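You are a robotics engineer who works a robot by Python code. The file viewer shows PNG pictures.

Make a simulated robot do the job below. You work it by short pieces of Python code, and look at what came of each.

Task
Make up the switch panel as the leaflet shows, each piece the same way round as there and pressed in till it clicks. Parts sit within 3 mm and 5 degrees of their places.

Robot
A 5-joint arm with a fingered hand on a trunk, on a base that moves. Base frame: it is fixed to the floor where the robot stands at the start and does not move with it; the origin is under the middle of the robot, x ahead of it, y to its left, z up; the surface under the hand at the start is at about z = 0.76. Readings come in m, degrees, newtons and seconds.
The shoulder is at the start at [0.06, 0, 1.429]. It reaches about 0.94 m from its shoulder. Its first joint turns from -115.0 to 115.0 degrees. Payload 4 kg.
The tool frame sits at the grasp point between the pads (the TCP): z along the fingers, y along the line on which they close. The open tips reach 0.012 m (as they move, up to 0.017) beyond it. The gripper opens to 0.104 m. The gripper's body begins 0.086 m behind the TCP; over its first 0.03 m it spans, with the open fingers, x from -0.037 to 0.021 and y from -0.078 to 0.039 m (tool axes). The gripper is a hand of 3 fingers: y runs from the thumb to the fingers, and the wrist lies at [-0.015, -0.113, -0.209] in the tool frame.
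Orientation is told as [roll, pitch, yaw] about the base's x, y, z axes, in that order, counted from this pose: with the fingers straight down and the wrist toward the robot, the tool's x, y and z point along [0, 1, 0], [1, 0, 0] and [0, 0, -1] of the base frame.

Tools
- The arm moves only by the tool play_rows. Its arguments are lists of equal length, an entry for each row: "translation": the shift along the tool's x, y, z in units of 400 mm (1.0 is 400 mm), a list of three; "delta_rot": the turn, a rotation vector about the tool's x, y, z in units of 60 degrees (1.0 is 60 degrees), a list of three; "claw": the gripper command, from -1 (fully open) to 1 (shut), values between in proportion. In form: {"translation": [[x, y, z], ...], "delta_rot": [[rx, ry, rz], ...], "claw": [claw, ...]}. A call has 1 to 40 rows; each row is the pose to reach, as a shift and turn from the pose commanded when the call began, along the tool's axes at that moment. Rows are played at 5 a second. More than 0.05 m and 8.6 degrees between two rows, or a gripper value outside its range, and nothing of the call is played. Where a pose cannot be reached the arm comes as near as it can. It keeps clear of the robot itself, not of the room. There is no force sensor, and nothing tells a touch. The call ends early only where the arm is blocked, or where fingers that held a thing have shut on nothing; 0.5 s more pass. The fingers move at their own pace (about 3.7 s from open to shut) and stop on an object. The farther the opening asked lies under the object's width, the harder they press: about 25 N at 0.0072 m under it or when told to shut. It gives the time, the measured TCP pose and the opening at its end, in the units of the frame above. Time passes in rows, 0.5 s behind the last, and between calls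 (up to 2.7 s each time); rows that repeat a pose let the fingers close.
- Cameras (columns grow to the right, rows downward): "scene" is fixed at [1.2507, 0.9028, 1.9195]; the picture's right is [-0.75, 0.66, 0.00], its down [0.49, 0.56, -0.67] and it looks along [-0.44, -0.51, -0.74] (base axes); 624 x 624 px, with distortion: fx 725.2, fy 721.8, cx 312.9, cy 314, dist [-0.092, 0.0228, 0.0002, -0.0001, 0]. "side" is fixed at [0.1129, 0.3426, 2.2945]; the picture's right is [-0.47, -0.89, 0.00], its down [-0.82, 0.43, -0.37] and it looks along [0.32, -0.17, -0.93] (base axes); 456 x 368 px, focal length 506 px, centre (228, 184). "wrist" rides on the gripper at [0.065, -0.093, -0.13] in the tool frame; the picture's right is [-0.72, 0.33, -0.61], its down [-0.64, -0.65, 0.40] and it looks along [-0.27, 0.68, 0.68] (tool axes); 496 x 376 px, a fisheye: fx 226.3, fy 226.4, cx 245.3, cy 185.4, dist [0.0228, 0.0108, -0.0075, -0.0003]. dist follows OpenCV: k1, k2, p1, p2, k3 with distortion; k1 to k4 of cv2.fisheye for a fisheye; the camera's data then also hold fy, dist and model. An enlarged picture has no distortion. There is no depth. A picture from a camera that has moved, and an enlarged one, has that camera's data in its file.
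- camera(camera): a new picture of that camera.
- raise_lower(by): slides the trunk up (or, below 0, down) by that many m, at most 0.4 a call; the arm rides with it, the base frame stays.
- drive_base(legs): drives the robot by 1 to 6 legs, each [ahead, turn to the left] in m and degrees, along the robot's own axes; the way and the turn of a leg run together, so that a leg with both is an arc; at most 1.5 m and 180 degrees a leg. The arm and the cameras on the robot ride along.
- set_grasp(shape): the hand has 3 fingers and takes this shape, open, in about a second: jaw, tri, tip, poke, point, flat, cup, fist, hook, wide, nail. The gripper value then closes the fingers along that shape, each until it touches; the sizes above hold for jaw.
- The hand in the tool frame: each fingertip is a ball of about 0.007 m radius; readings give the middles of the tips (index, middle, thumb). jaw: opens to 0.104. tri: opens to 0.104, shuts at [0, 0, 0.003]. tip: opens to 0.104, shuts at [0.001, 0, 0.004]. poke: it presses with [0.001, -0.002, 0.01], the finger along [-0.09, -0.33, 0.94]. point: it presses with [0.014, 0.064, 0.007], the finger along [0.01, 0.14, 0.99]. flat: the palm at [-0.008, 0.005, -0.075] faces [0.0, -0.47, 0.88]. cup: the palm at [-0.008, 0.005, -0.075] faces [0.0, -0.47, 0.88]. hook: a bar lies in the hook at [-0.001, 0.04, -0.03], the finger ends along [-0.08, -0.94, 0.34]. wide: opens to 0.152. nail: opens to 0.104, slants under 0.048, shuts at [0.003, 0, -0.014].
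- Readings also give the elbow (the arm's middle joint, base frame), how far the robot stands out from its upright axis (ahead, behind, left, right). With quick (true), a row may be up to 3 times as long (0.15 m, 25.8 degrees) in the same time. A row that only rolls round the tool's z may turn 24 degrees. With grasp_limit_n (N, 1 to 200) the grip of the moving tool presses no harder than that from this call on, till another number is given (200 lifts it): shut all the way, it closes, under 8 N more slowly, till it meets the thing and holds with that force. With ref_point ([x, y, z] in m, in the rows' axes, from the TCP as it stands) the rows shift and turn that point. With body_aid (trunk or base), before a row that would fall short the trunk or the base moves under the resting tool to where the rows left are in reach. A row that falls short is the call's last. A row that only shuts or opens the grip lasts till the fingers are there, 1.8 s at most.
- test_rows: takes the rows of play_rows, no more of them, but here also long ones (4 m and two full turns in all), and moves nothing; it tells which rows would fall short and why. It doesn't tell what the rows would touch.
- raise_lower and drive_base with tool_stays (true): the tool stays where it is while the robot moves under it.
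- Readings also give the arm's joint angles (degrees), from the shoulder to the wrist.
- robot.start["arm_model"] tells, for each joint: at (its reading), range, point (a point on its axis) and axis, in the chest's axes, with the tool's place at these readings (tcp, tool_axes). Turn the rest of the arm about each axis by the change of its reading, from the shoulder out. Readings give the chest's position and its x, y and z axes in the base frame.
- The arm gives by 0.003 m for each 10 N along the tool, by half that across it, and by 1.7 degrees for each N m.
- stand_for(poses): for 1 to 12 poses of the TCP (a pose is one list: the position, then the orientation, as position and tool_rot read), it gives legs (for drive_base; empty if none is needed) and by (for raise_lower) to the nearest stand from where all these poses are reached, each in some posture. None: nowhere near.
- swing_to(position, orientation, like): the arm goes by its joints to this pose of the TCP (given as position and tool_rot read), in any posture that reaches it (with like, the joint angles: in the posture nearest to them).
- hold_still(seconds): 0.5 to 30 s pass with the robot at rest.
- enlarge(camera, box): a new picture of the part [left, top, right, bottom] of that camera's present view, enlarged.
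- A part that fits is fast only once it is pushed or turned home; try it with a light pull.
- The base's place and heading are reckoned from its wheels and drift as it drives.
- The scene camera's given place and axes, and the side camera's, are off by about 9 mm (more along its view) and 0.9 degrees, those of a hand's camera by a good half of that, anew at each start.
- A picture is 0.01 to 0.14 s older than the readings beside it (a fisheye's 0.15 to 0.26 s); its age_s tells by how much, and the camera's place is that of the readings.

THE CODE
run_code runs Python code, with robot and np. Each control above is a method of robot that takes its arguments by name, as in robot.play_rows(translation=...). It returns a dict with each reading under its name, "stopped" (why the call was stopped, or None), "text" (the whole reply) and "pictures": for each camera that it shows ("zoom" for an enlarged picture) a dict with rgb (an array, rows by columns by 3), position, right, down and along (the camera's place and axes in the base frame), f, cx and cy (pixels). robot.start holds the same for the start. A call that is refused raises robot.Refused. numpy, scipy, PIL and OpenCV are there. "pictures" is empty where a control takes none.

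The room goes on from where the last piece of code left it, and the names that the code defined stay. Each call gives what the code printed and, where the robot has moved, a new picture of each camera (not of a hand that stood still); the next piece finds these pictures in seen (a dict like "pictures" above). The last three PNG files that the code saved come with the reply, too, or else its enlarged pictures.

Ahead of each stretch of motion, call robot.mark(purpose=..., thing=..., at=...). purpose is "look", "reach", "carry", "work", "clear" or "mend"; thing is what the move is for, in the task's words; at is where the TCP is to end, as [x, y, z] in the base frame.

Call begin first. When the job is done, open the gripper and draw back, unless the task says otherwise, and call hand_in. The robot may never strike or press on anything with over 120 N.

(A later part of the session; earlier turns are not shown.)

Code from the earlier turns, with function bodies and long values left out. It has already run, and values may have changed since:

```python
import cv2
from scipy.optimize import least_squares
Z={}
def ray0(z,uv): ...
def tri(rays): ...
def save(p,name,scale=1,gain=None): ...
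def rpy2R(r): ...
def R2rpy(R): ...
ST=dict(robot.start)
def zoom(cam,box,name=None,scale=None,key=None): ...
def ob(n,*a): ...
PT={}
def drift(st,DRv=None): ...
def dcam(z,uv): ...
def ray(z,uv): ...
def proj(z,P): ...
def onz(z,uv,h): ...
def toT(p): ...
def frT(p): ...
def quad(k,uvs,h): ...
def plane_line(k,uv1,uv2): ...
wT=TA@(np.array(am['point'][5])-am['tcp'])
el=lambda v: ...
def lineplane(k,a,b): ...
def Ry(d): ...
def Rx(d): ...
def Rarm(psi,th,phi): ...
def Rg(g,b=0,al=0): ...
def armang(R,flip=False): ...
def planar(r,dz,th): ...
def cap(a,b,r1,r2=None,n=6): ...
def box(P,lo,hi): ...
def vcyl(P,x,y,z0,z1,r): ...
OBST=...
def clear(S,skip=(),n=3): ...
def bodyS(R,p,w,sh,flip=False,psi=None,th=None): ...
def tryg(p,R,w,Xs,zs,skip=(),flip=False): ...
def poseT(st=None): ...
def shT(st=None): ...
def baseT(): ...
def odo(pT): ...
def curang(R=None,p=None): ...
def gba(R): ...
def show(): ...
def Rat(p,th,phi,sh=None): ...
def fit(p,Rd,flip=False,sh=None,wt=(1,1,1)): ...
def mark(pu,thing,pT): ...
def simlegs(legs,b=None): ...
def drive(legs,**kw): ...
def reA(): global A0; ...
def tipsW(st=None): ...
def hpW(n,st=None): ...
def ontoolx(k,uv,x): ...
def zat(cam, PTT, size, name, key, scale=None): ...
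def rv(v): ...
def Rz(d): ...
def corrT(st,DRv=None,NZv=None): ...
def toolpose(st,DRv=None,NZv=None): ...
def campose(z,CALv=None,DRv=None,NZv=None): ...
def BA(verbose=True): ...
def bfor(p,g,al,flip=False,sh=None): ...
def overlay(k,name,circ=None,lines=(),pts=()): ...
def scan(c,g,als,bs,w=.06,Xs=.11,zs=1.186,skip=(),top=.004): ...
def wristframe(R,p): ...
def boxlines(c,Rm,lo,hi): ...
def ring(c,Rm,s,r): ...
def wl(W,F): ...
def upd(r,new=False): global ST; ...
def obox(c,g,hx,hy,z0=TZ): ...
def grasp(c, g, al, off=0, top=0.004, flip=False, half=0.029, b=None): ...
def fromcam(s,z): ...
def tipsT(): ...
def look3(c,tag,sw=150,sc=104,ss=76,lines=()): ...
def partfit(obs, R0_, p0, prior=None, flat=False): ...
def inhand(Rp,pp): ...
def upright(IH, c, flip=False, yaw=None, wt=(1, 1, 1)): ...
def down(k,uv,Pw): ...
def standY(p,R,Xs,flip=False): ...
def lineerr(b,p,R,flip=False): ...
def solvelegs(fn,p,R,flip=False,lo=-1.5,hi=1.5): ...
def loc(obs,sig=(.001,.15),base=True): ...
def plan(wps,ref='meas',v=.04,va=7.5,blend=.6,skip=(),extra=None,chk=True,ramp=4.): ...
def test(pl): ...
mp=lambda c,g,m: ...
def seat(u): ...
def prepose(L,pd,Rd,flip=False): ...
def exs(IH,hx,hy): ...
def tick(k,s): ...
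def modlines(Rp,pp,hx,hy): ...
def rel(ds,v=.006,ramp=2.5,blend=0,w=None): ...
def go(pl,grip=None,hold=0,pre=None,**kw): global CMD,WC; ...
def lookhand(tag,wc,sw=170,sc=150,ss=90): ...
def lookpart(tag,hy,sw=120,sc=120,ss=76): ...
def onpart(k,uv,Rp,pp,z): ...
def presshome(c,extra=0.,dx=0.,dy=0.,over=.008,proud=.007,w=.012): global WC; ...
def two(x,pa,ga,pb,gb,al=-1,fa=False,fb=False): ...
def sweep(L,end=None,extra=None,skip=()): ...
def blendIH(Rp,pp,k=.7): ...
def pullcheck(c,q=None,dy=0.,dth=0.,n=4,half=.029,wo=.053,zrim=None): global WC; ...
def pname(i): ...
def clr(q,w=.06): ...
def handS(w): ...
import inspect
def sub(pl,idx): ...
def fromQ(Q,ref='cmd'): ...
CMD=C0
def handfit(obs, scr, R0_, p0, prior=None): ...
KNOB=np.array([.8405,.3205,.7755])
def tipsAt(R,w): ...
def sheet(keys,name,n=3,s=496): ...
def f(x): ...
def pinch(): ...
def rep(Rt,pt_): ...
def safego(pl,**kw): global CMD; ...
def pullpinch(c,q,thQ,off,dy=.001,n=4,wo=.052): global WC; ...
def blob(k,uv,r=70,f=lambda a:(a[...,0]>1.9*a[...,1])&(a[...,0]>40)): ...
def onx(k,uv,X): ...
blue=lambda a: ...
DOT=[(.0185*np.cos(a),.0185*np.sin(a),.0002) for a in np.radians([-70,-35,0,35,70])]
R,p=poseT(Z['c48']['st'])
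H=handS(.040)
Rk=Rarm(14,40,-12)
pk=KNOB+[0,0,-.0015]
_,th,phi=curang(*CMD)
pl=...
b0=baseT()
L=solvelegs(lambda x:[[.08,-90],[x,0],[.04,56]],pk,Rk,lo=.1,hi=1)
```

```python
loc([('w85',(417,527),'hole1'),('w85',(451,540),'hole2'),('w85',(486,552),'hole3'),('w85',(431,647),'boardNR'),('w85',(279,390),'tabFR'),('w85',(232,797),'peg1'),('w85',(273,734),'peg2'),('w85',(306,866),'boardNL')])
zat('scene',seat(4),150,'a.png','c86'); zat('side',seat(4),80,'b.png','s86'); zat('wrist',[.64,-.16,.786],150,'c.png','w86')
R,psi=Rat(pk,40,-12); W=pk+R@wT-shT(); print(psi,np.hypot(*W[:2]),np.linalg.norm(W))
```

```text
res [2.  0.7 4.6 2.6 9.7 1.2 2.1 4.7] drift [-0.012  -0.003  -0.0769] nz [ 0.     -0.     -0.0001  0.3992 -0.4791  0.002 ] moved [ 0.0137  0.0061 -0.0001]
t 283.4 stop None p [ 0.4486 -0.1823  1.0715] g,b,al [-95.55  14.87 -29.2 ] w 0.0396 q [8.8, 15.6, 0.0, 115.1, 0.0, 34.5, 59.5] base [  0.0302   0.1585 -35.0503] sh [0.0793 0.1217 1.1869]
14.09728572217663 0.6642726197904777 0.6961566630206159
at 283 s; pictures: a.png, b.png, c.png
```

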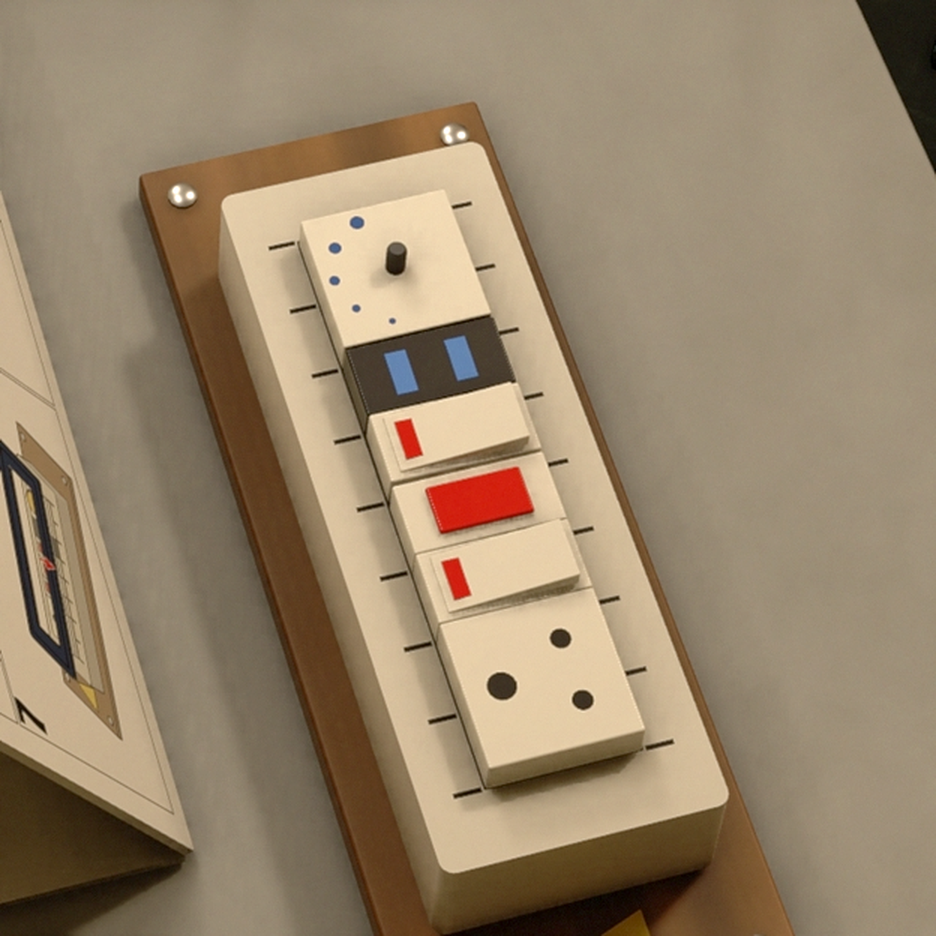

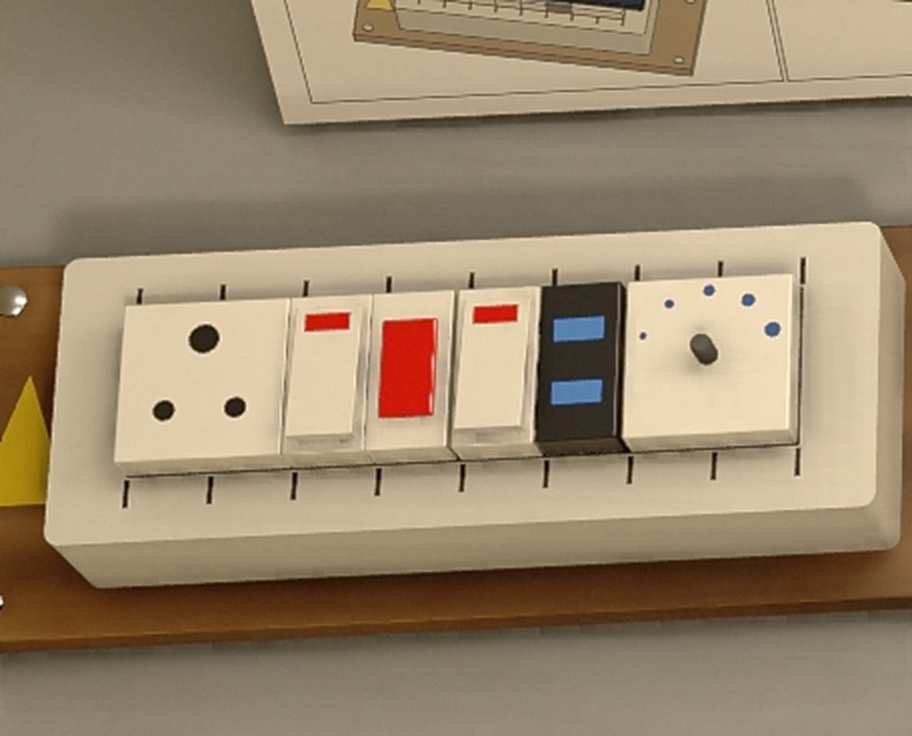

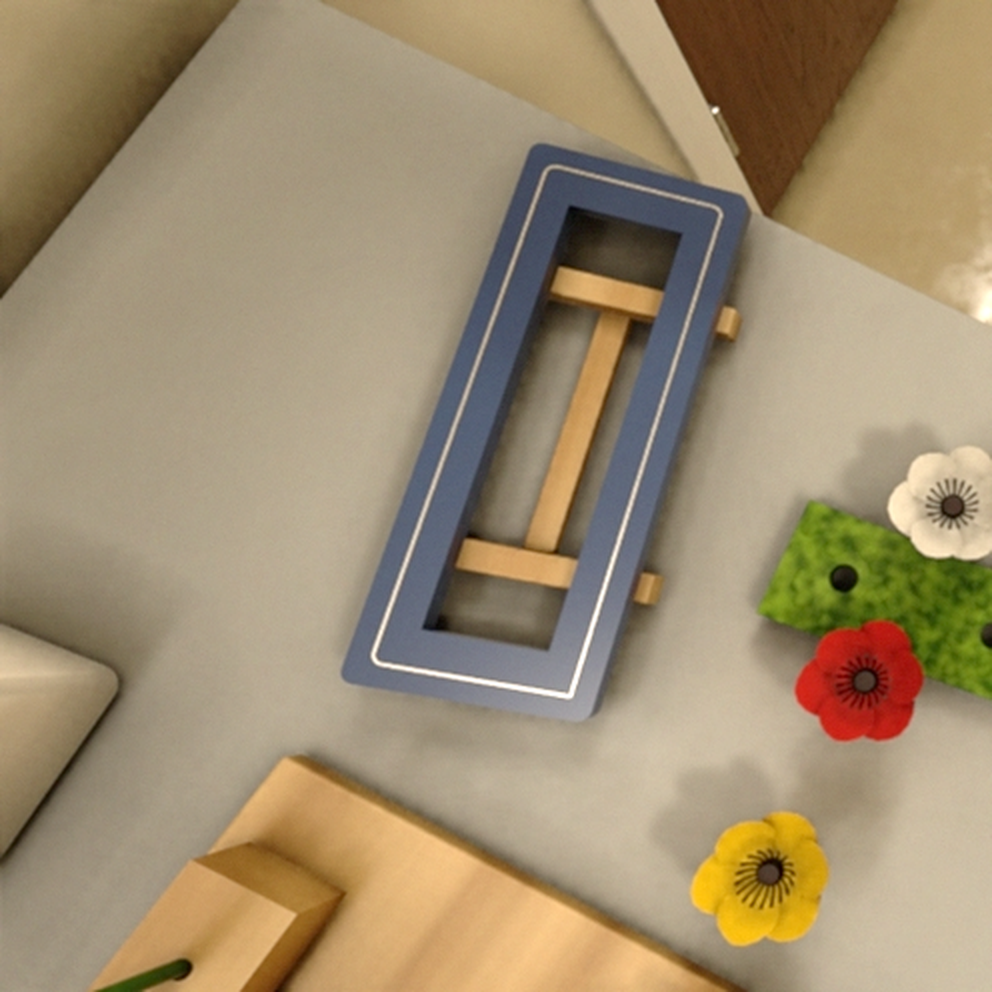

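```python
print({k:np.round(proj('w86',PT[k])).tolist() for k in('frFL','frNL','frFR','frNR','hole1','tabFR')})
def T2(a,b,ka='c86',kb='s86'): return toT(tri([ray(ka,a),ray(kb,b)])[0])
D=[T2(blob('c86',a,f=blue),blob('s86',b,f=blue)) for a,b in(((357,222),(772,329)),((335,248),(748,299)),((334,281),(709,290)),((356,308),(669,303)),((392,321),(643,336)))]
print('dimmer',np.round((np.array(D)-np.array(DOT)-seat(7))*1000,2))
print('usb',[np.round((T2(blob('c86',a,f=blue),blob('s86',b,f=blue))-seat(5.5))*1000,2) for a,b in(((401,372),(579,329)),((461,358),(577,391)))])
print('sw',[np.round((T2(blob('c86',a),blob('s86',b))-seat(u))*1000,2) for a,b,u in(((409,439),(495,314),4.5),((456,578),(327,321),2.5),((480,500),(408,368),3.5))])
dark=lambda a:a.sum(2)<150
print('socket',[np.round((T2(blob('c86',a,f=dark),blob('s86',b,f=dark))-seat(1))*1000,2) for a,b in(((502,686),(204,339)),((583,700),(164,410)),((560,638),(235,407)))])
SHAFT=(np.array(D)-np.array(DOT)).mean(0); print(SHAFT, T2((397,249),(701,343))-seat(7))
```

```text
{'frFL': [429.0, 631.0], 'frNL': [552.0, 654.0], 'frFR': [574.0, 209.0], 'frNR': [686.0, 237.0], 'hole1': [845.0, 582.0], 'tabFR': [275.0, -21.0]}
dimmer [[ 0.16  0.19 -0.02]
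 [ 0.11  0.23  0.05]
 [ 0.09  0.23 -0.04]
 [ 0.06  0.19  0.06]
 [-4.9  31.83 35.13]]
usb [array([9.03, 1.02, 0.8 ]), array([-8.96,  1.  ,  0.7 ])]
sw [array([13.82,  0.71,  2.38]), array([14.06,  0.87,  1.97]), array([0.03, 1.42, 1.1 ])]
socket [array([11.44,  0.45,  0.28]), array([-8.44, 10.01,  0.09]), array([ -7.62, -33.01,  43.85])]
[0.4931 0.6815 0.8286] [-0.     -0.0001  0.0091]
at 283 s; pictures: none, as the robot has not moved
```

```python
SHAFT=(np.array(D)-np.array(DOT))[:4].mean(0); print(SHAFT)
loc([('w86',(423,629),'frFL'),('w86',(550,650),'frNL'),('w86',(569,207),'frFR'),('w86',(683,233),'frNR'),('w86',(844,577),'hole1'),('w85',(232,797),'peg1'),('w85',(273,734),'peg2')])
qh=np.array([.80,.305,1.0])
pl=plan([[.62,.08,1.08,30,15,.038],[.76,.27,1.05,40,-10,.038],[*qh,40,-12,.038]],v=.045,va=8); print(test(pl))
sh2=shT()-[0,0,.08]
for p in (qh,qh-[0,0,.04],qh-[0,0,.08],np.array([.82,.312,.87]),pk+[-.006,-.002,.05],pk+[0,0,.025],pk):
    s_=shT()-[0,0,min(.08,qh[2]-p[2])]; R,psi=Rat(p,40,-12,s_); S,j=bodyS(R,p,.038,s_,psi=psi,th=40); print(np.round(p,3),np.round(j),clear(S,('knob',),4))
```

```text
[0.4941 0.6752 0.8216]
res [1.1 0.2 0.7 0.7 0.4 0.3 0.9] drift [-0.0089  0.001  -0.3976] nz [ 0.      0.      0.0017  0.4182 -0.1814 -0.0014] moved [-0.0007  0.0025  0.0018]
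t 283.4 stop None p [ 0.4479 -0.1798  1.0733] g,b,al [-96.02  14.56 -29.07] w 0.0396 q [8.8, 15.6, 0.0, 115.1, 0.0, 34.5, 59.5] base [  0.0314   0.1634 -35.371 ] sh [0.0802 0.1262 1.1869]
20 rows; clearance [((47, 19), 'wall'), ((80, 19), 'leaflet'), ((103, 17), 'stem1'), ((104, 10), 'stem3')]
True
[0.8   0.305 1.   ] [54. 67. 19. 60.] [(47, 'wall'), (80, 'leaflet'), (105, 'stem1'), (144, 'gusset')]
[0.8   0.305 0.96 ] [54. 67. 19. 60.] [(47, 'wall'), (70, 'leaflet'), (87, 'stem1'), (136, 'gusset')]
[0.8   0.305 0.92 ] [54. 67. 19. 60.] [(47, 'wall'), (63, 'leaflet'), (76, 'stem1'), (118, 'gusset')]
[0.82  0.312 0.87 ] [63. 59. 18. 69.] [(27, 'wall'), (34, 'leaflet'), (69, 'stem1'), (94, 'rack')]
[0.834 0.318 0.824] [71. 50. 19. 78.] [(12, 'wall'), (13, 'leaflet'), (50, 'stem1'), (54, 'table')]
[0.84  0.32  0.799] [76. 45. 19. 82.] [(6, 'wall'), (13, 'leaflet'), (29, 'table'), (39, 'stem1')]
[0.84  0.32  0.774] [79. 42. 18. 86.] [(4, 'table'), (6, 'wall'), (19, 'leaflet'), (22, 'stem1')]
at 283 s; pictures: scene, wrist, side
```

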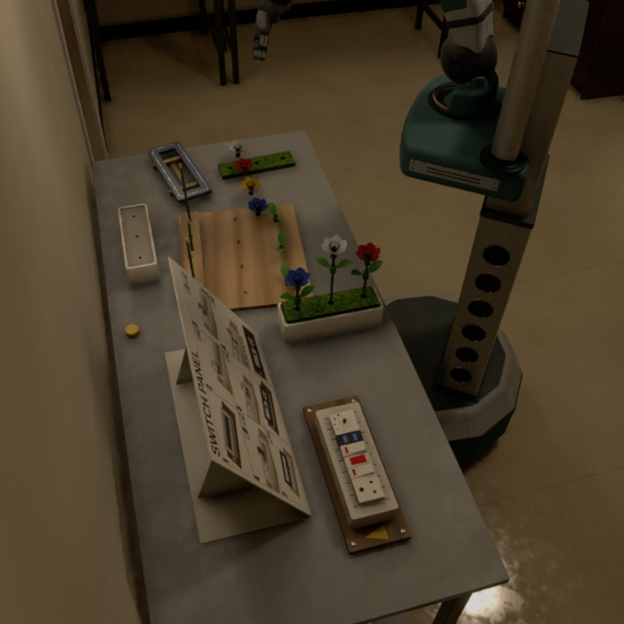

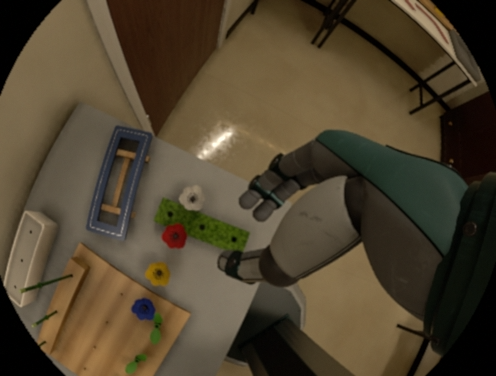

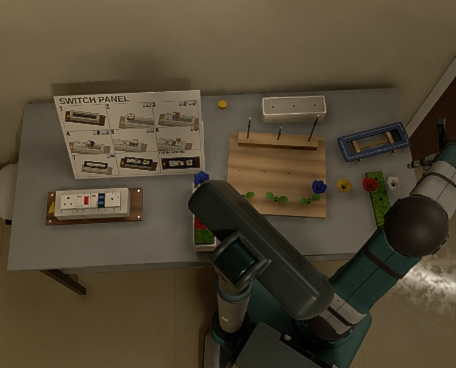

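```python
go(pl)
upd(robot.raise_lower(by=-.08))
lookhand('87',KNOB+[-.02,.02,0],220,150,100)
print({k:np.round(proj('w87',PT[k])).tolist() for k in('knob','leafbaseR','leafTR')})
```

```text
t 287.6 stop None p [0.8006 0.3031 0.9942] g,b,al [22.93 -7.4   2.05] w 0.0396 q [-48.8, 54.8, 0.0, 66.6, 0.0, 19.1, -12.3] base [  0.0314   0.1634 -35.371 ] sh [0.0802 0.1265 1.1869]
err mm [ 0.6 -1.9 -5.8] deg [ 0.15  0.39 -0.  ]
t 289.1 stop None p [0.7996 0.3026 0.9146] g,b,al [22.94 -7.28  2.18] w 0.0396 q [-48.9, 54.7, 0.0, 66.9, 0.0, 18.7, -12.2] base [  0.0314   0.1634 -35.371 ] sh [0.0793 0.1257 1.1069]
c [[411.0, 403.0], [484.0, 329.0], [368.0, 351.0], [439.0, 277.0], [816.0, 384.0]]
s [[406.0, 259.0], [435.0, 294.0], [474.0, 224.0], [504.0, 258.0], [328.0, 567.0]]
{'knob': [708.0, 440.0], 'leafbaseR': [480.0, 358.0], 'leafTR': [1012.0, -537.0]}
at 289 s; pictures: scene, wrist, side, a.png, b.png, c.png
```

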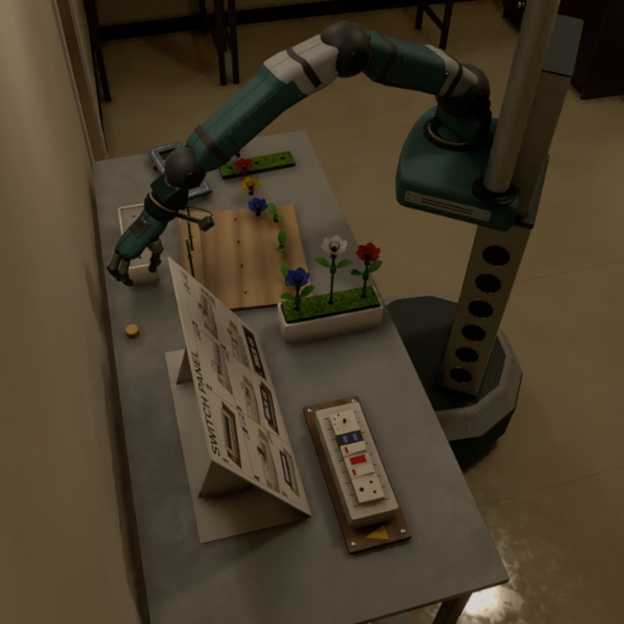

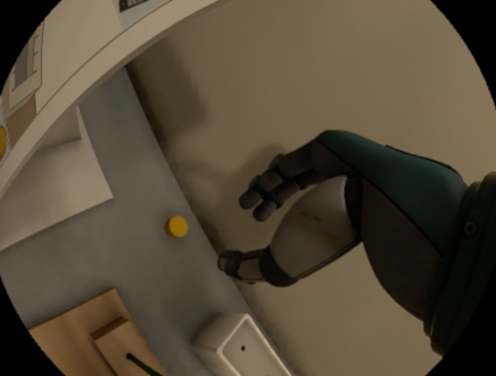

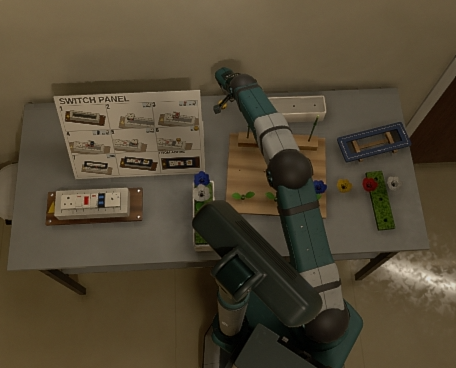

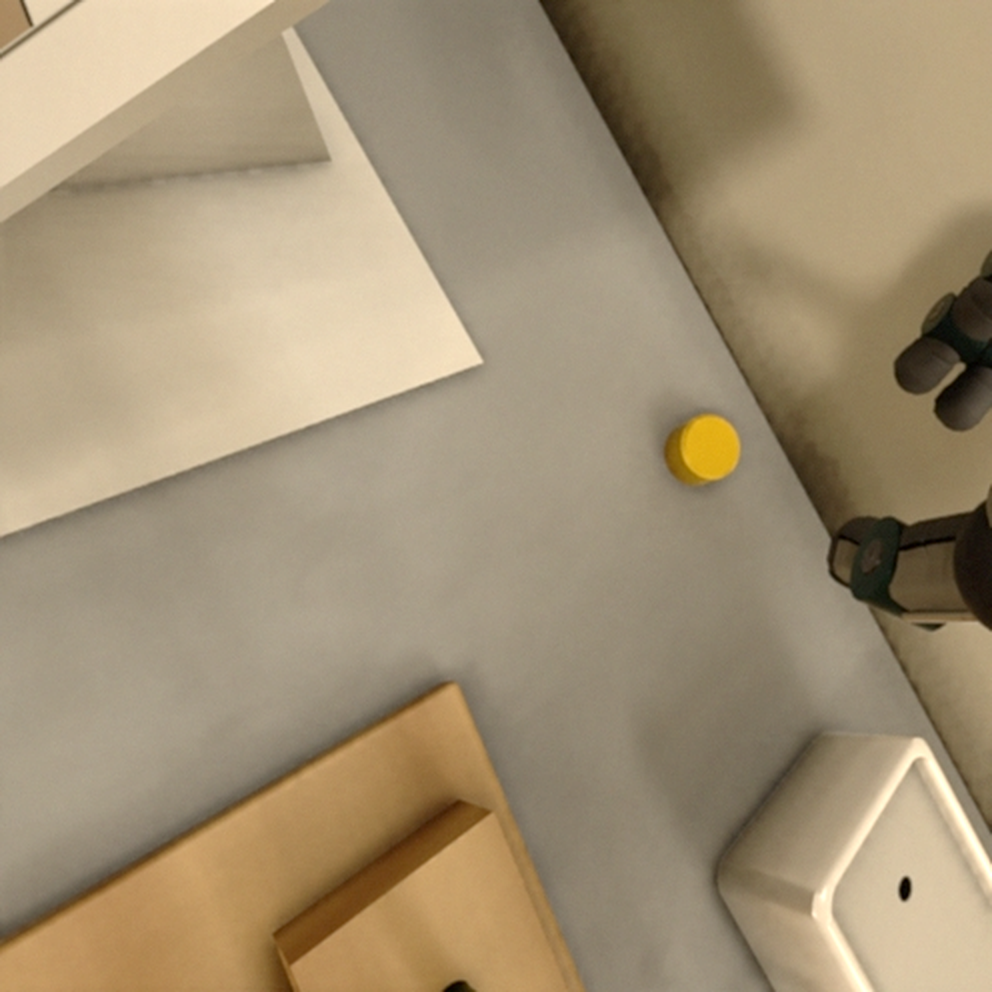

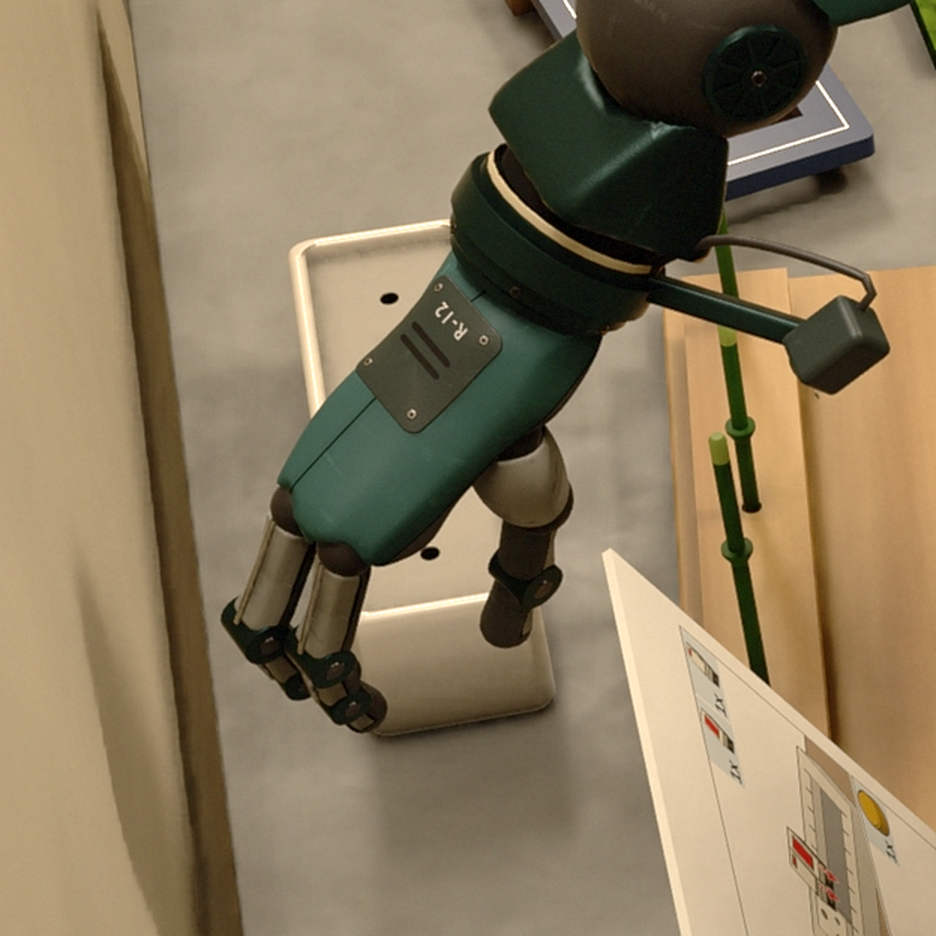

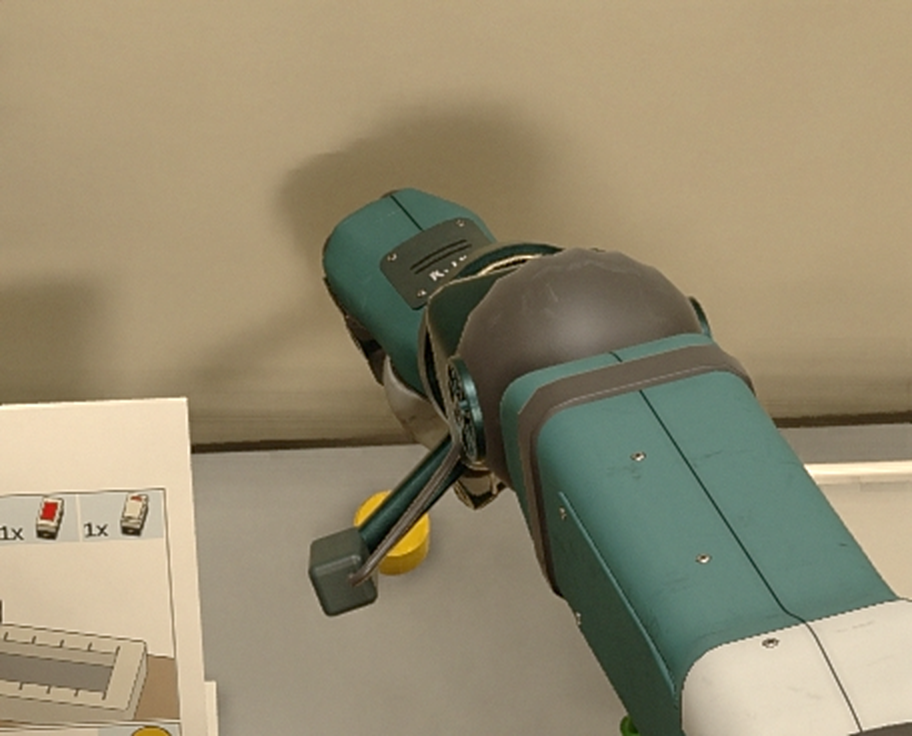

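```python
loc([('w87',(710,448),KNOB),('w87',(483,363),'leafbaseR'),('c87',(411,413),'sc1'),('c87',(483,340),'sc2'),('c87',(367,361),'sc3'),('c87',(438,287),'sc4'),('c87',(816,396),'led'),('s87',(392,258),'sc1'),('s87',(422,293),'sc2'),('s87',(461,224),'sc3')])
def knobgrasp(K,th,ph,top=.0055):
    p=K.copy()
    for _ in range(3):
        R,_=Rat(p,th,ph); ctr=np.array([-.0017,-.0012,0]); tp=np.array([[.006,.018,.004],[-.011,.018,.004],[0,-.021,.003]])@R.T
        p=K-R@ctr; p[2]=K[2]-top-tp[[0,2],2].mean()
    print('tips',np.round((tp+p-K)*1000,1).tolist()); return p
pk=knobgrasp(KNOB,40,-12); print(pk)
pl=plan([[*(pk+[-.012,-.005,.06]),40,-12,.038],[*(pk+[-.003,-.001,.021]),40,-12,.038]],v=.02); assert test(pl)
mark('reach','knob',pk)
go(pl,hold=1); print(ST['fingertips'])
look3(KNOB+[-.01,0,.03],'88',sw=150,sc=120,ss=76)
```

```text
res [0.5 0.4 0.4 0.1 0.1 0.1 0.3 0.2 0.2 0.4] drift [-0.0075 -0.0002 -0.1043] nz [ 0.     -0.      0.0012  0.0409 -0.0969  0.0008] moved [ 0.001   0.0035 -0.0004]
t 289.1 stop None p [0.8006 0.3061 0.9142] g,b,al [23.25 -7.66  2.11] w 0.0396 q [-48.9, 54.7, 0.0, 66.9, 0.0, 18.7, -12.2] base [  0.0331   0.1629 -35.0776] sh [0.0811 0.1254 1.1069]
tips [[14.9, 14.3, -5.6], [21.6, -1.2, -3.3], [-18.5, -6.7, -5.4]]
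[0.8409 0.3225 0.7739]
10 rows; clearance [((9, 8), 'wall'), ((12, 7), 'leaflet'), ((13, 9), 'knob'), ((58, 4), 'stem1')]
t 291.6 stop None p [0.8398 0.3211 0.7941] g,b,al [23.82 -7.8   2.45] w 0.0396 q [-49.3, 76.4, 0.0, 44.9, 0.0, 18.8, -12.4] base [  0.0331   0.1629 -35.0776] sh [0.0813 0.1256 1.1069]
err mm [ 1.9 -0.4 -0.8] deg [-0.06 -0.13  0.27]
[[0.0065, 0.0267, 0.0041], [-0.0106, 0.0266, 0.0044], [0.0, -0.0266, 0.0033]]
at 292 s; pictures: scene, wrist, side, a.png, b.png, c.png
```

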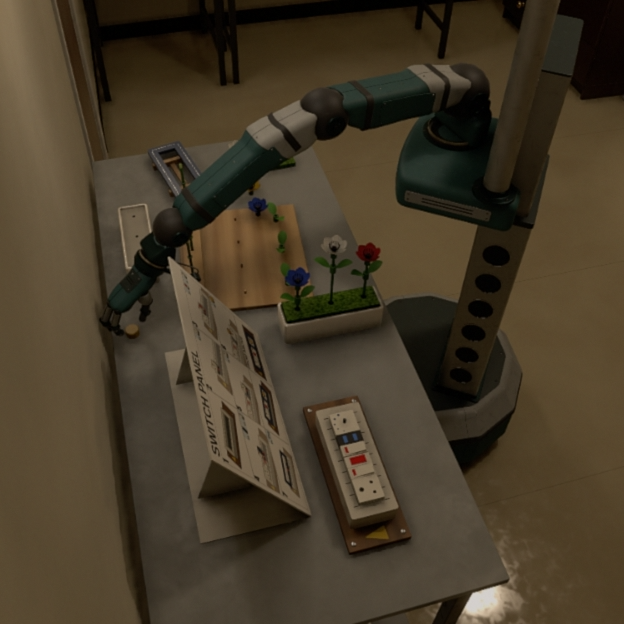

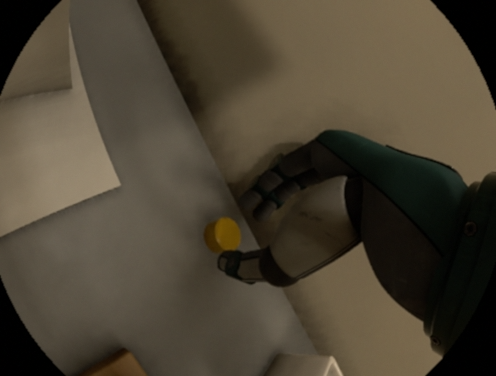

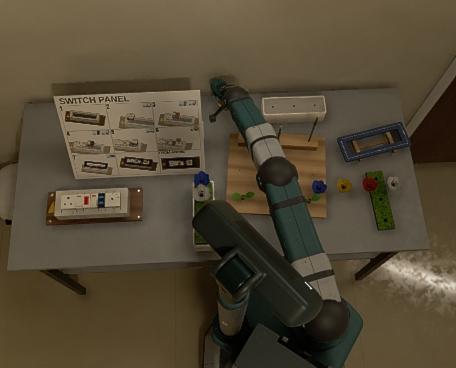

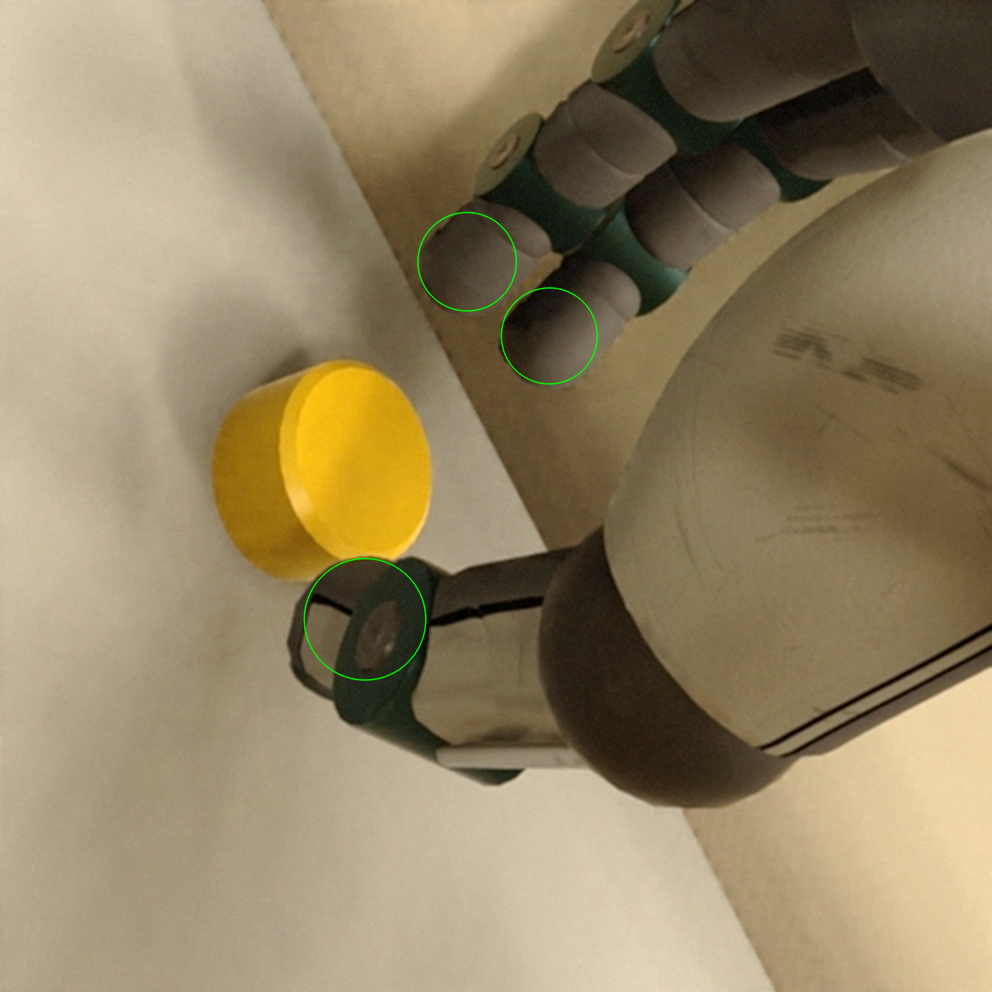

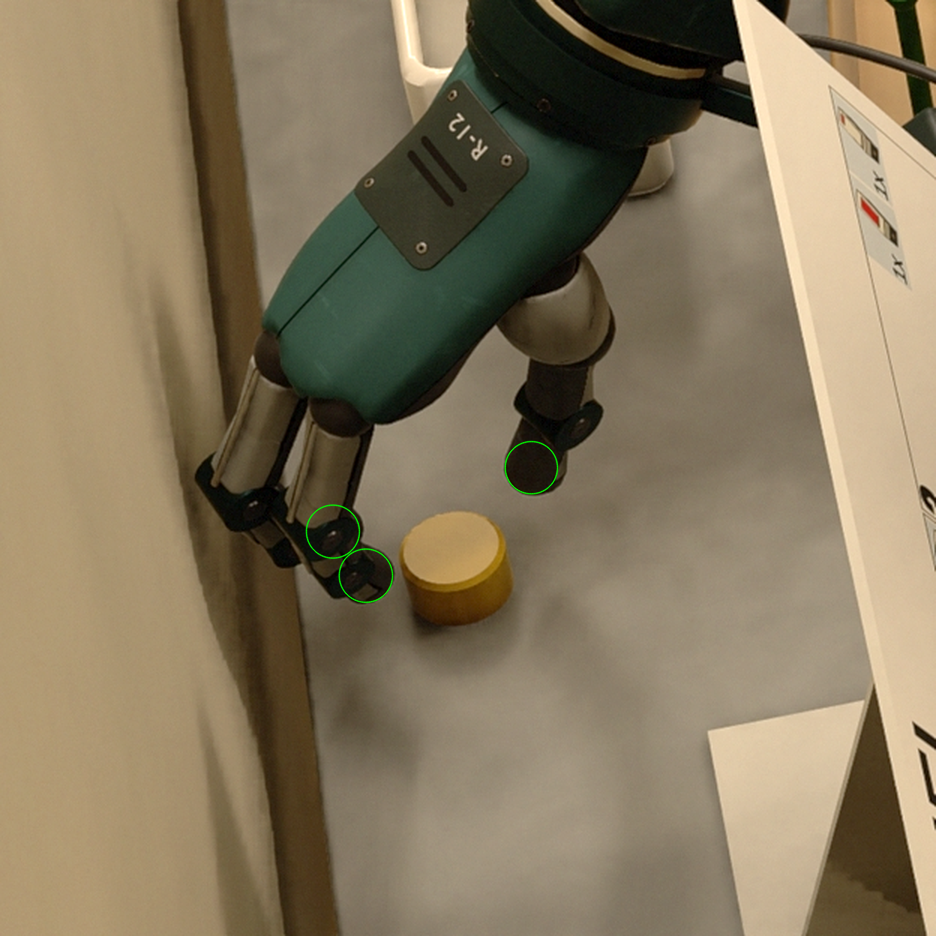

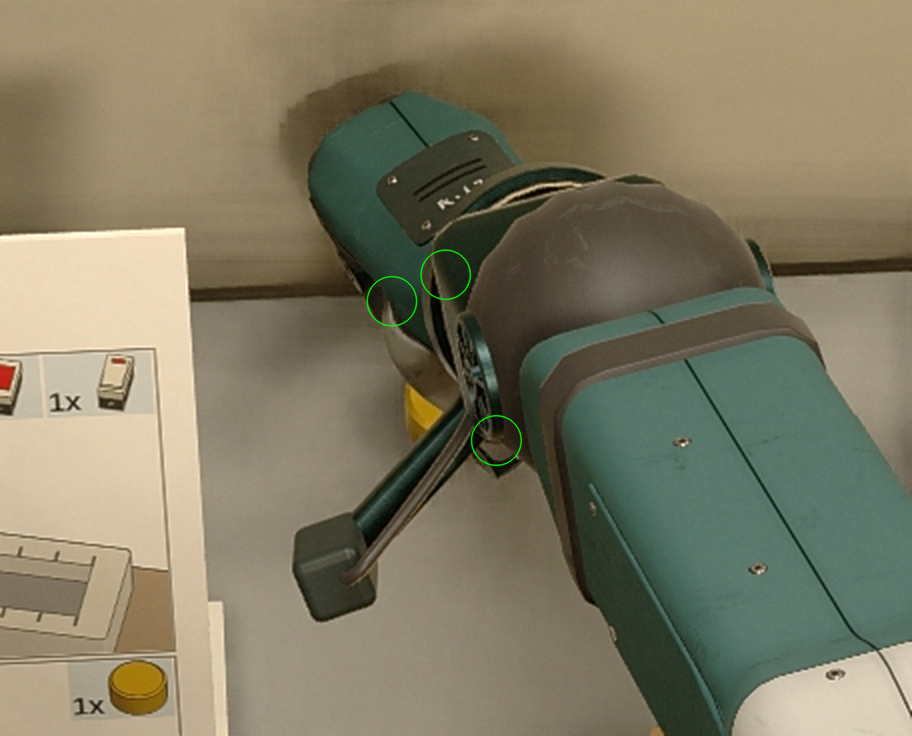

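```python
print(toT(onz('c88',(455,548),KNOB[2])))
loc([('w88',(364,460),KNOB),('c88',(421,247),'sc1'),('c88',(506,160),'sc2'),('c88',(369,182),'sc3'),('c88',(452,95),'sc4'),('s88',(392,180),'sc1'),('s88',(426,226),'sc2'),('s88',(474,138),'sc3')],base=False)
d=pk-poseT()[1]; print(d)
pl=rel([[d[0],d[1],d[2]*.4,.037],[*d,.035]],v=.008,blend=.3); assert test(pl)
go(pl,grip=.012,grasp_limit_n=14)
print(ST['fingertips']); print('tips',np.round((tipsT()-KNOB)*1000,1))
look3(KNOB+[-.01,0,.02],'89',sw=150,sc=120,ss=76)
```

```text
[0.8394 0.3208 0.7755]
res [0.1 0.2 0.1 0.1 0.2 0.2 0.4 0.2] drift [-0.0075 -0.0002 -0.1043] nz [ 0.0002  0.0001  0.0008 -0.0289  0.0572 -0.0289] moved [ 0.0002  0.0001 -0.0004]
t 291.6 stop None p [0.84   0.3213 0.7937] g,b,al [23.79 -7.87  2.3 ] w 0.0396 q [-49.3, 76.4, 0.0, 44.9, 0.0, 18.8, -12.4] base [  0.0331   0.1629 -35.0776] sh [0.0813 0.1256 1.1069]
[ 0.0009  0.0013 -0.0198]
t 294.0 stop None p [0.8397 0.3215 0.7737] g,b,al [23.78 -7.91  2.32] w 0.0234 q [-49.4, 79.1, 0.0, 42.8, 0.0, 18.1, -12.4] base [  0.0331   0.1629 -35.0776] sh [0.0813 0.1256 1.1069]
err mm [ 0.9 -1.2 -1.4] deg [-0.21 -0.06  0.16]
[[0.0055, 0.0168, 0.0027], [-0.0114, 0.0182, 0.0032], [-0.0001, -0.0182, 0.0024]]
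tips [[ 12.7  12.5  -4.6]
 [ 20.7  -2.3  -2.7]
 [-17.1  -6.6  -4.9]]
at 294 s; pictures: scene, wrist, side, a.png, b.png, c.png
```

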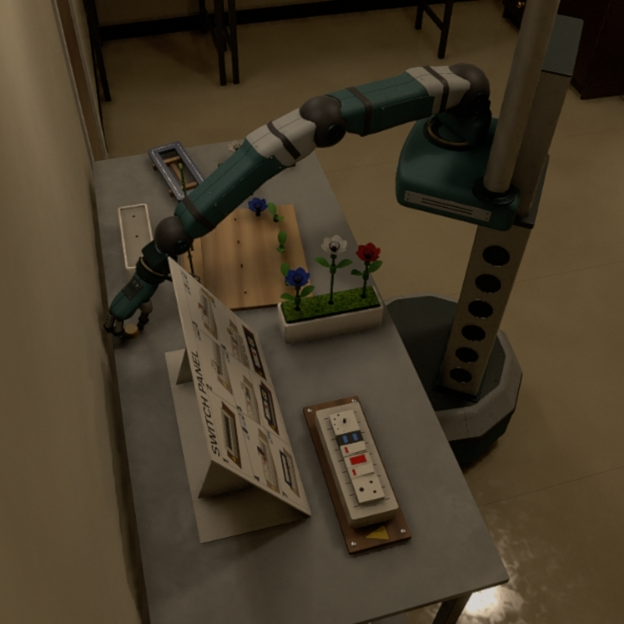

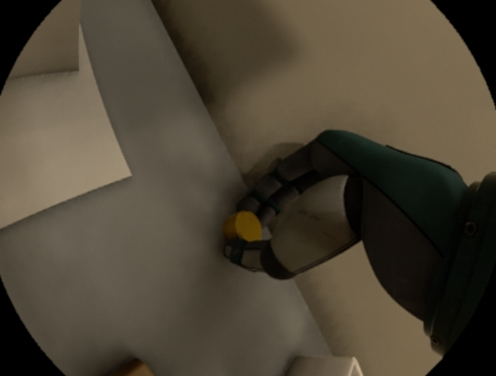

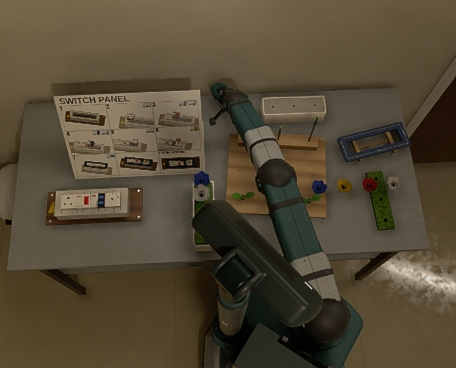

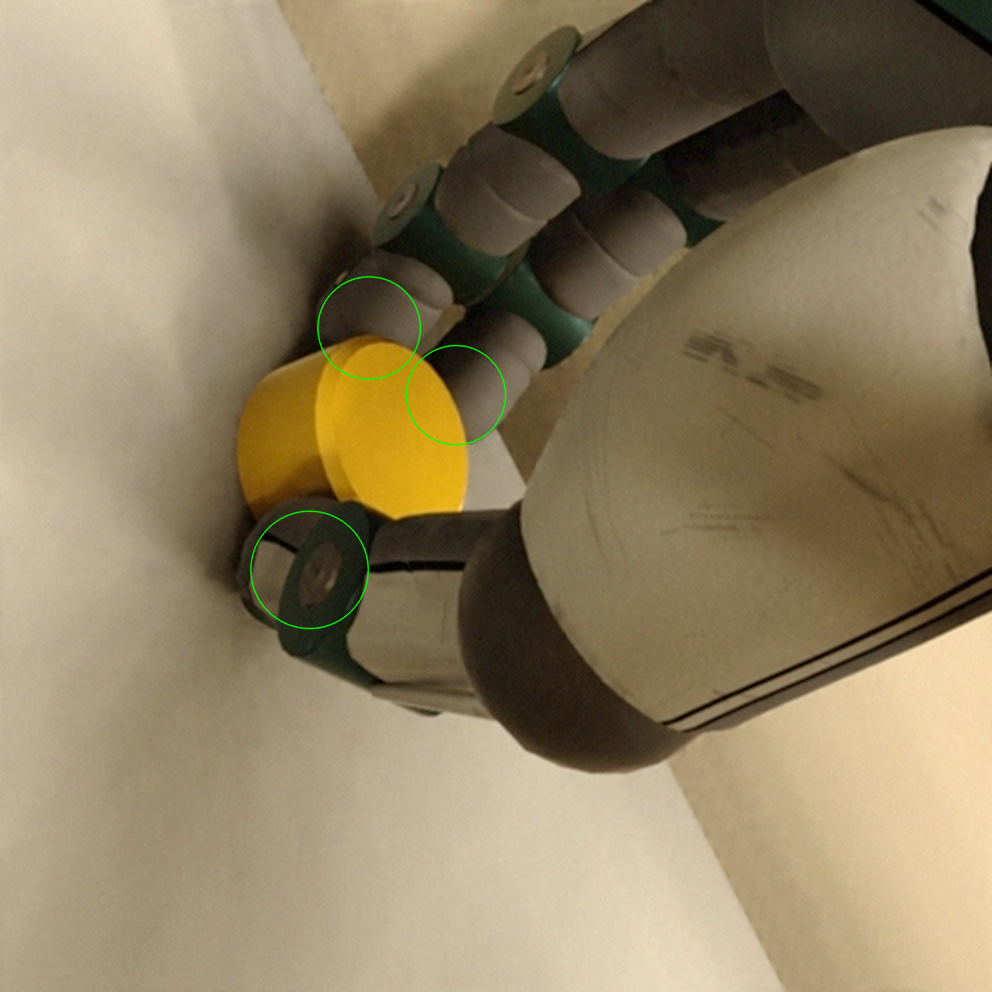

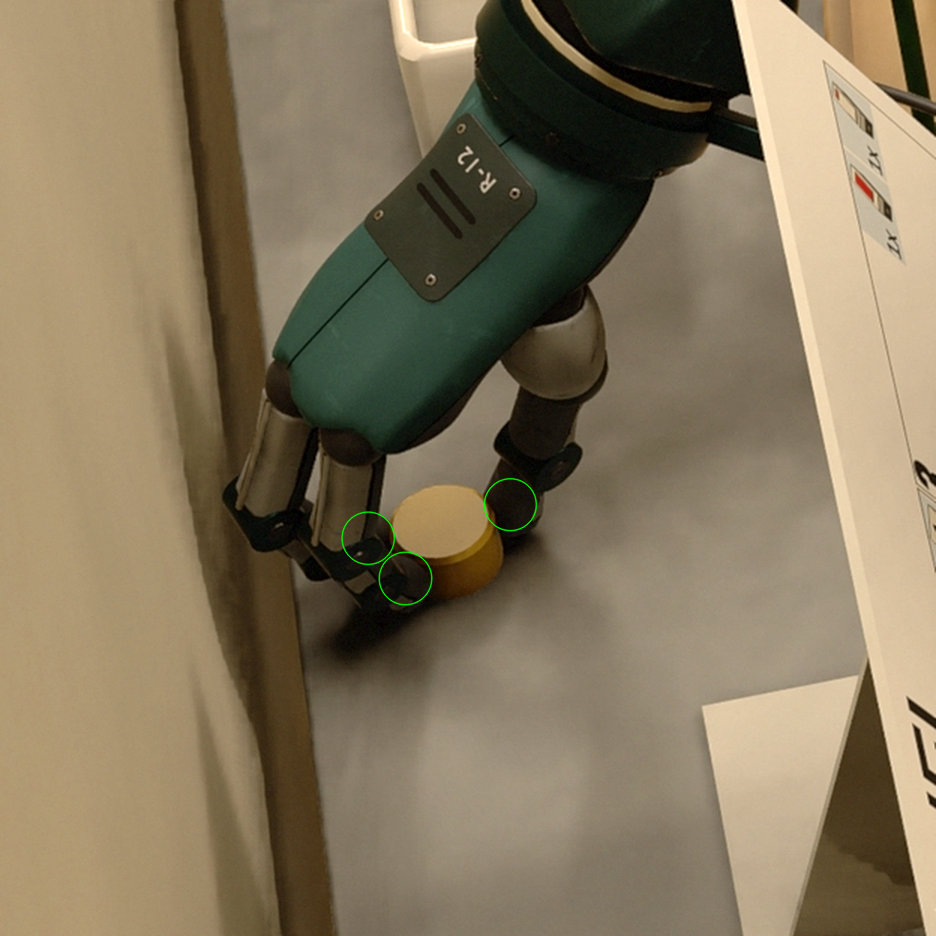

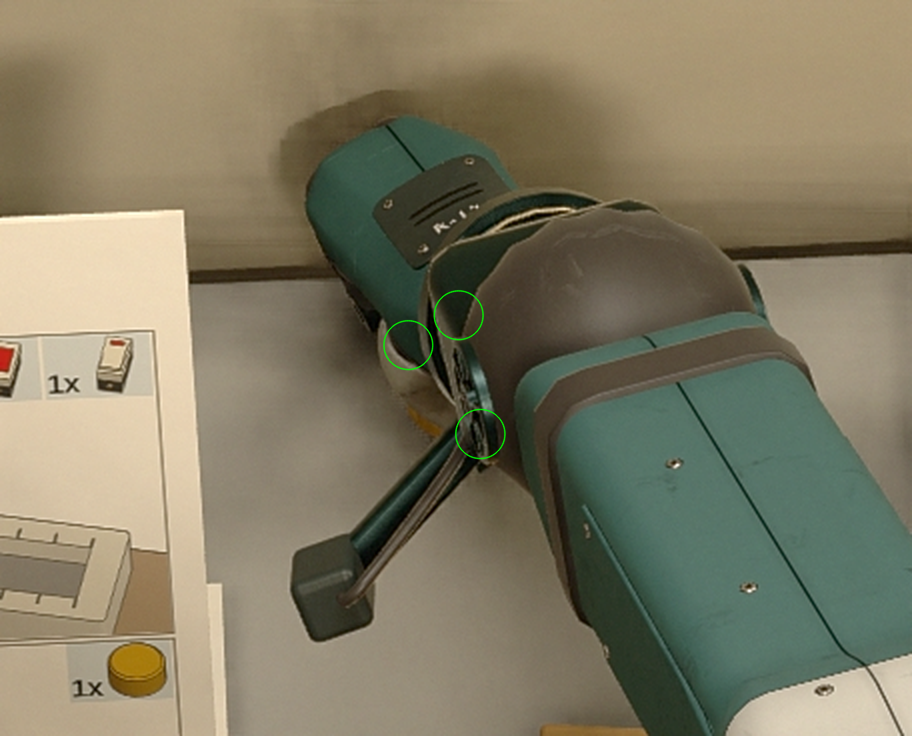

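```python
from scipy.spatial import ConvexHull
def ymask(k,P):
    a=np.array(save(Z[k],None,Z[k]['scale'])).astype(float); a=cv2.GaussianBlur(a,(0,0),1)
    m=(((a[...,0]-a[...,2])/(a[...,0]+10)>.47)&(a[...,0]>70)&(a[...,1]>.5*a[...,0])).astype(np.uint8)
    m=cv2.morphologyEx(m,cv2.MORPH_OPEN,np.ones((5,5),np.uint8)); n,lab,st,ce=cv2.connectedComponentsWithStats(m); uv=proj(k,frT(P))
    i=min([i for i in range(1,n) if st[i,4]>300],key=lambda i:np.linalg.norm(ce[i]-uv)); cs,_=cv2.findContours((lab==i).astype(np.uint8),cv2.RETR_EXTERNAL,cv2.CHAIN_APPROX_NONE); return max(cs,key=len)[::3,0].astype(float)
ANG=np.linspace(0,2*np.pi,49)
def knobrings(Rp,pp,dim): r,h,ch=dim; return [pp+np.c_[a*np.cos(ANG),a*np.sin(ANG),z+0*ANG]@Rp.T for a,z in((r-ch,0),(r,-ch),(r,-h))]
def sdist(k,B,rings):
    P=np.vstack(rings); uv=proj(k,frT(P)); E=ConvexHull(uv).equations; R_,p_=campose(Z[k]); s=((frT(P.mean(0))-p_)@R_[:,2])/(Z[k]['f']*Z[k]['scale'])
    return ((B@E[:,:2].T+E[:,2]).max(1)+.5)*s
def knobfit(keys,R0_,p0,dim,prior=(1,1,1,9,9),free=False,B=None):
    B=B or {k:ymask(k,p0-R0_[:,2]*.006) for k in keys}
    def un(x): return rv(np.r_[x[3:5],0])@R0_,p0+x[:3],np.array(dim)+x[5:]
    def f(x):
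        rg=knobrings(*un(x)); return np.concatenate([sdist(k,B[k],rg)/.0002*np.sqrt(60/len(B[k])) for k in B])
    x=np.zeros(8); pr=np.r_[prior,[.01,.01,.0003] if free else [1e-6]*3]
    for sc in (8,4,2,1.2,1.2):
        w=1/np.sqrt(1+(f(x)/sc)**4); x=least_squares(lambda x:np.r_[f(x)*w,x/pr],x,x_scale=[.001]*3+[1]*2+[.001]*3).x
    R,p,d=un(x); print('knob',p,'tilt',np.round(np.degrees([-R[1,2],R[0,2]]),2),'dim',d,{k:(round(float(np.median(abs(sdist(k,B[k],knobrings(R,p,d))))*1000),2)) for k in B}); return R,p,d
_,_,KD=knobfit(['w88','c88','c50k'],np.eye(3),KNOB,(.0135,.016,.0015),(1,1,1,.01,.01),True)
loc([('c89',(430,280),'sc1'),('c89',(514,193),'sc2'),('c89',(378,215),'sc3'),('c89',(461,128),'sc4'),('s89',(388,203),'sc1'),('s89',(423,249),'sc2'),('s89',(469,161),'sc3')],base=False)
Rp,pp,_=knobfit(['w89','c89'],np.eye(3),KNOB,KD,(1,1,1,.01,.01)); knobfit(['w89','c89'],np.eye(3),KNOB,KD)
IH=inhand(Rp,pp); print(IH[1])
overlay('w89','a.png',None,knobrings(Rp,pp,KD)); overlay('c89','b.png',None,knobrings(Rp,pp,KD))
```

```text
knob [0.8405 0.3211 0.7766] tilt [-0. -0.] dim [0.014  0.0163 0.0015] {'w88': 0.1, 'c88': 1.7, 'c50k': 0.16}
res [0.1 0.1 0.1 0.2 0.2 0.  0.1] drift [-0.0075 -0.0002 -0.1043] nz [ 0.0008  0.0006  0.0009 -0.0121  0.0435 -0.0059] moved [0.0003 0.0007 0.    ]
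t 294.0 stop None p [0.84   0.3222 0.7737] g,b,al [23.8  -7.89  2.33] w 0.0234 q [-49.4, 79.1, 0.0, 42.8, 0.0, 18.1, -12.4] base [  0.0331   0.1629 -35.0776] sh [0.0813 0.1256 1.1069]
knob [0.8417 0.3213 0.778 ] tilt [-0. -0.] dim [0.014  0.0163 0.0015] {'w89': 0.29, 'c89': 1.9}
knob [0.8415 0.3216 0.7779] tilt [-1.74 -1.48] dim [0.014  0.0163 0.0015] {'w89': 0.19, 'c89': 2.05}
[-0.0021  0.0013 -0.0039]
at 294 s; pictures: a.png, b.png
```

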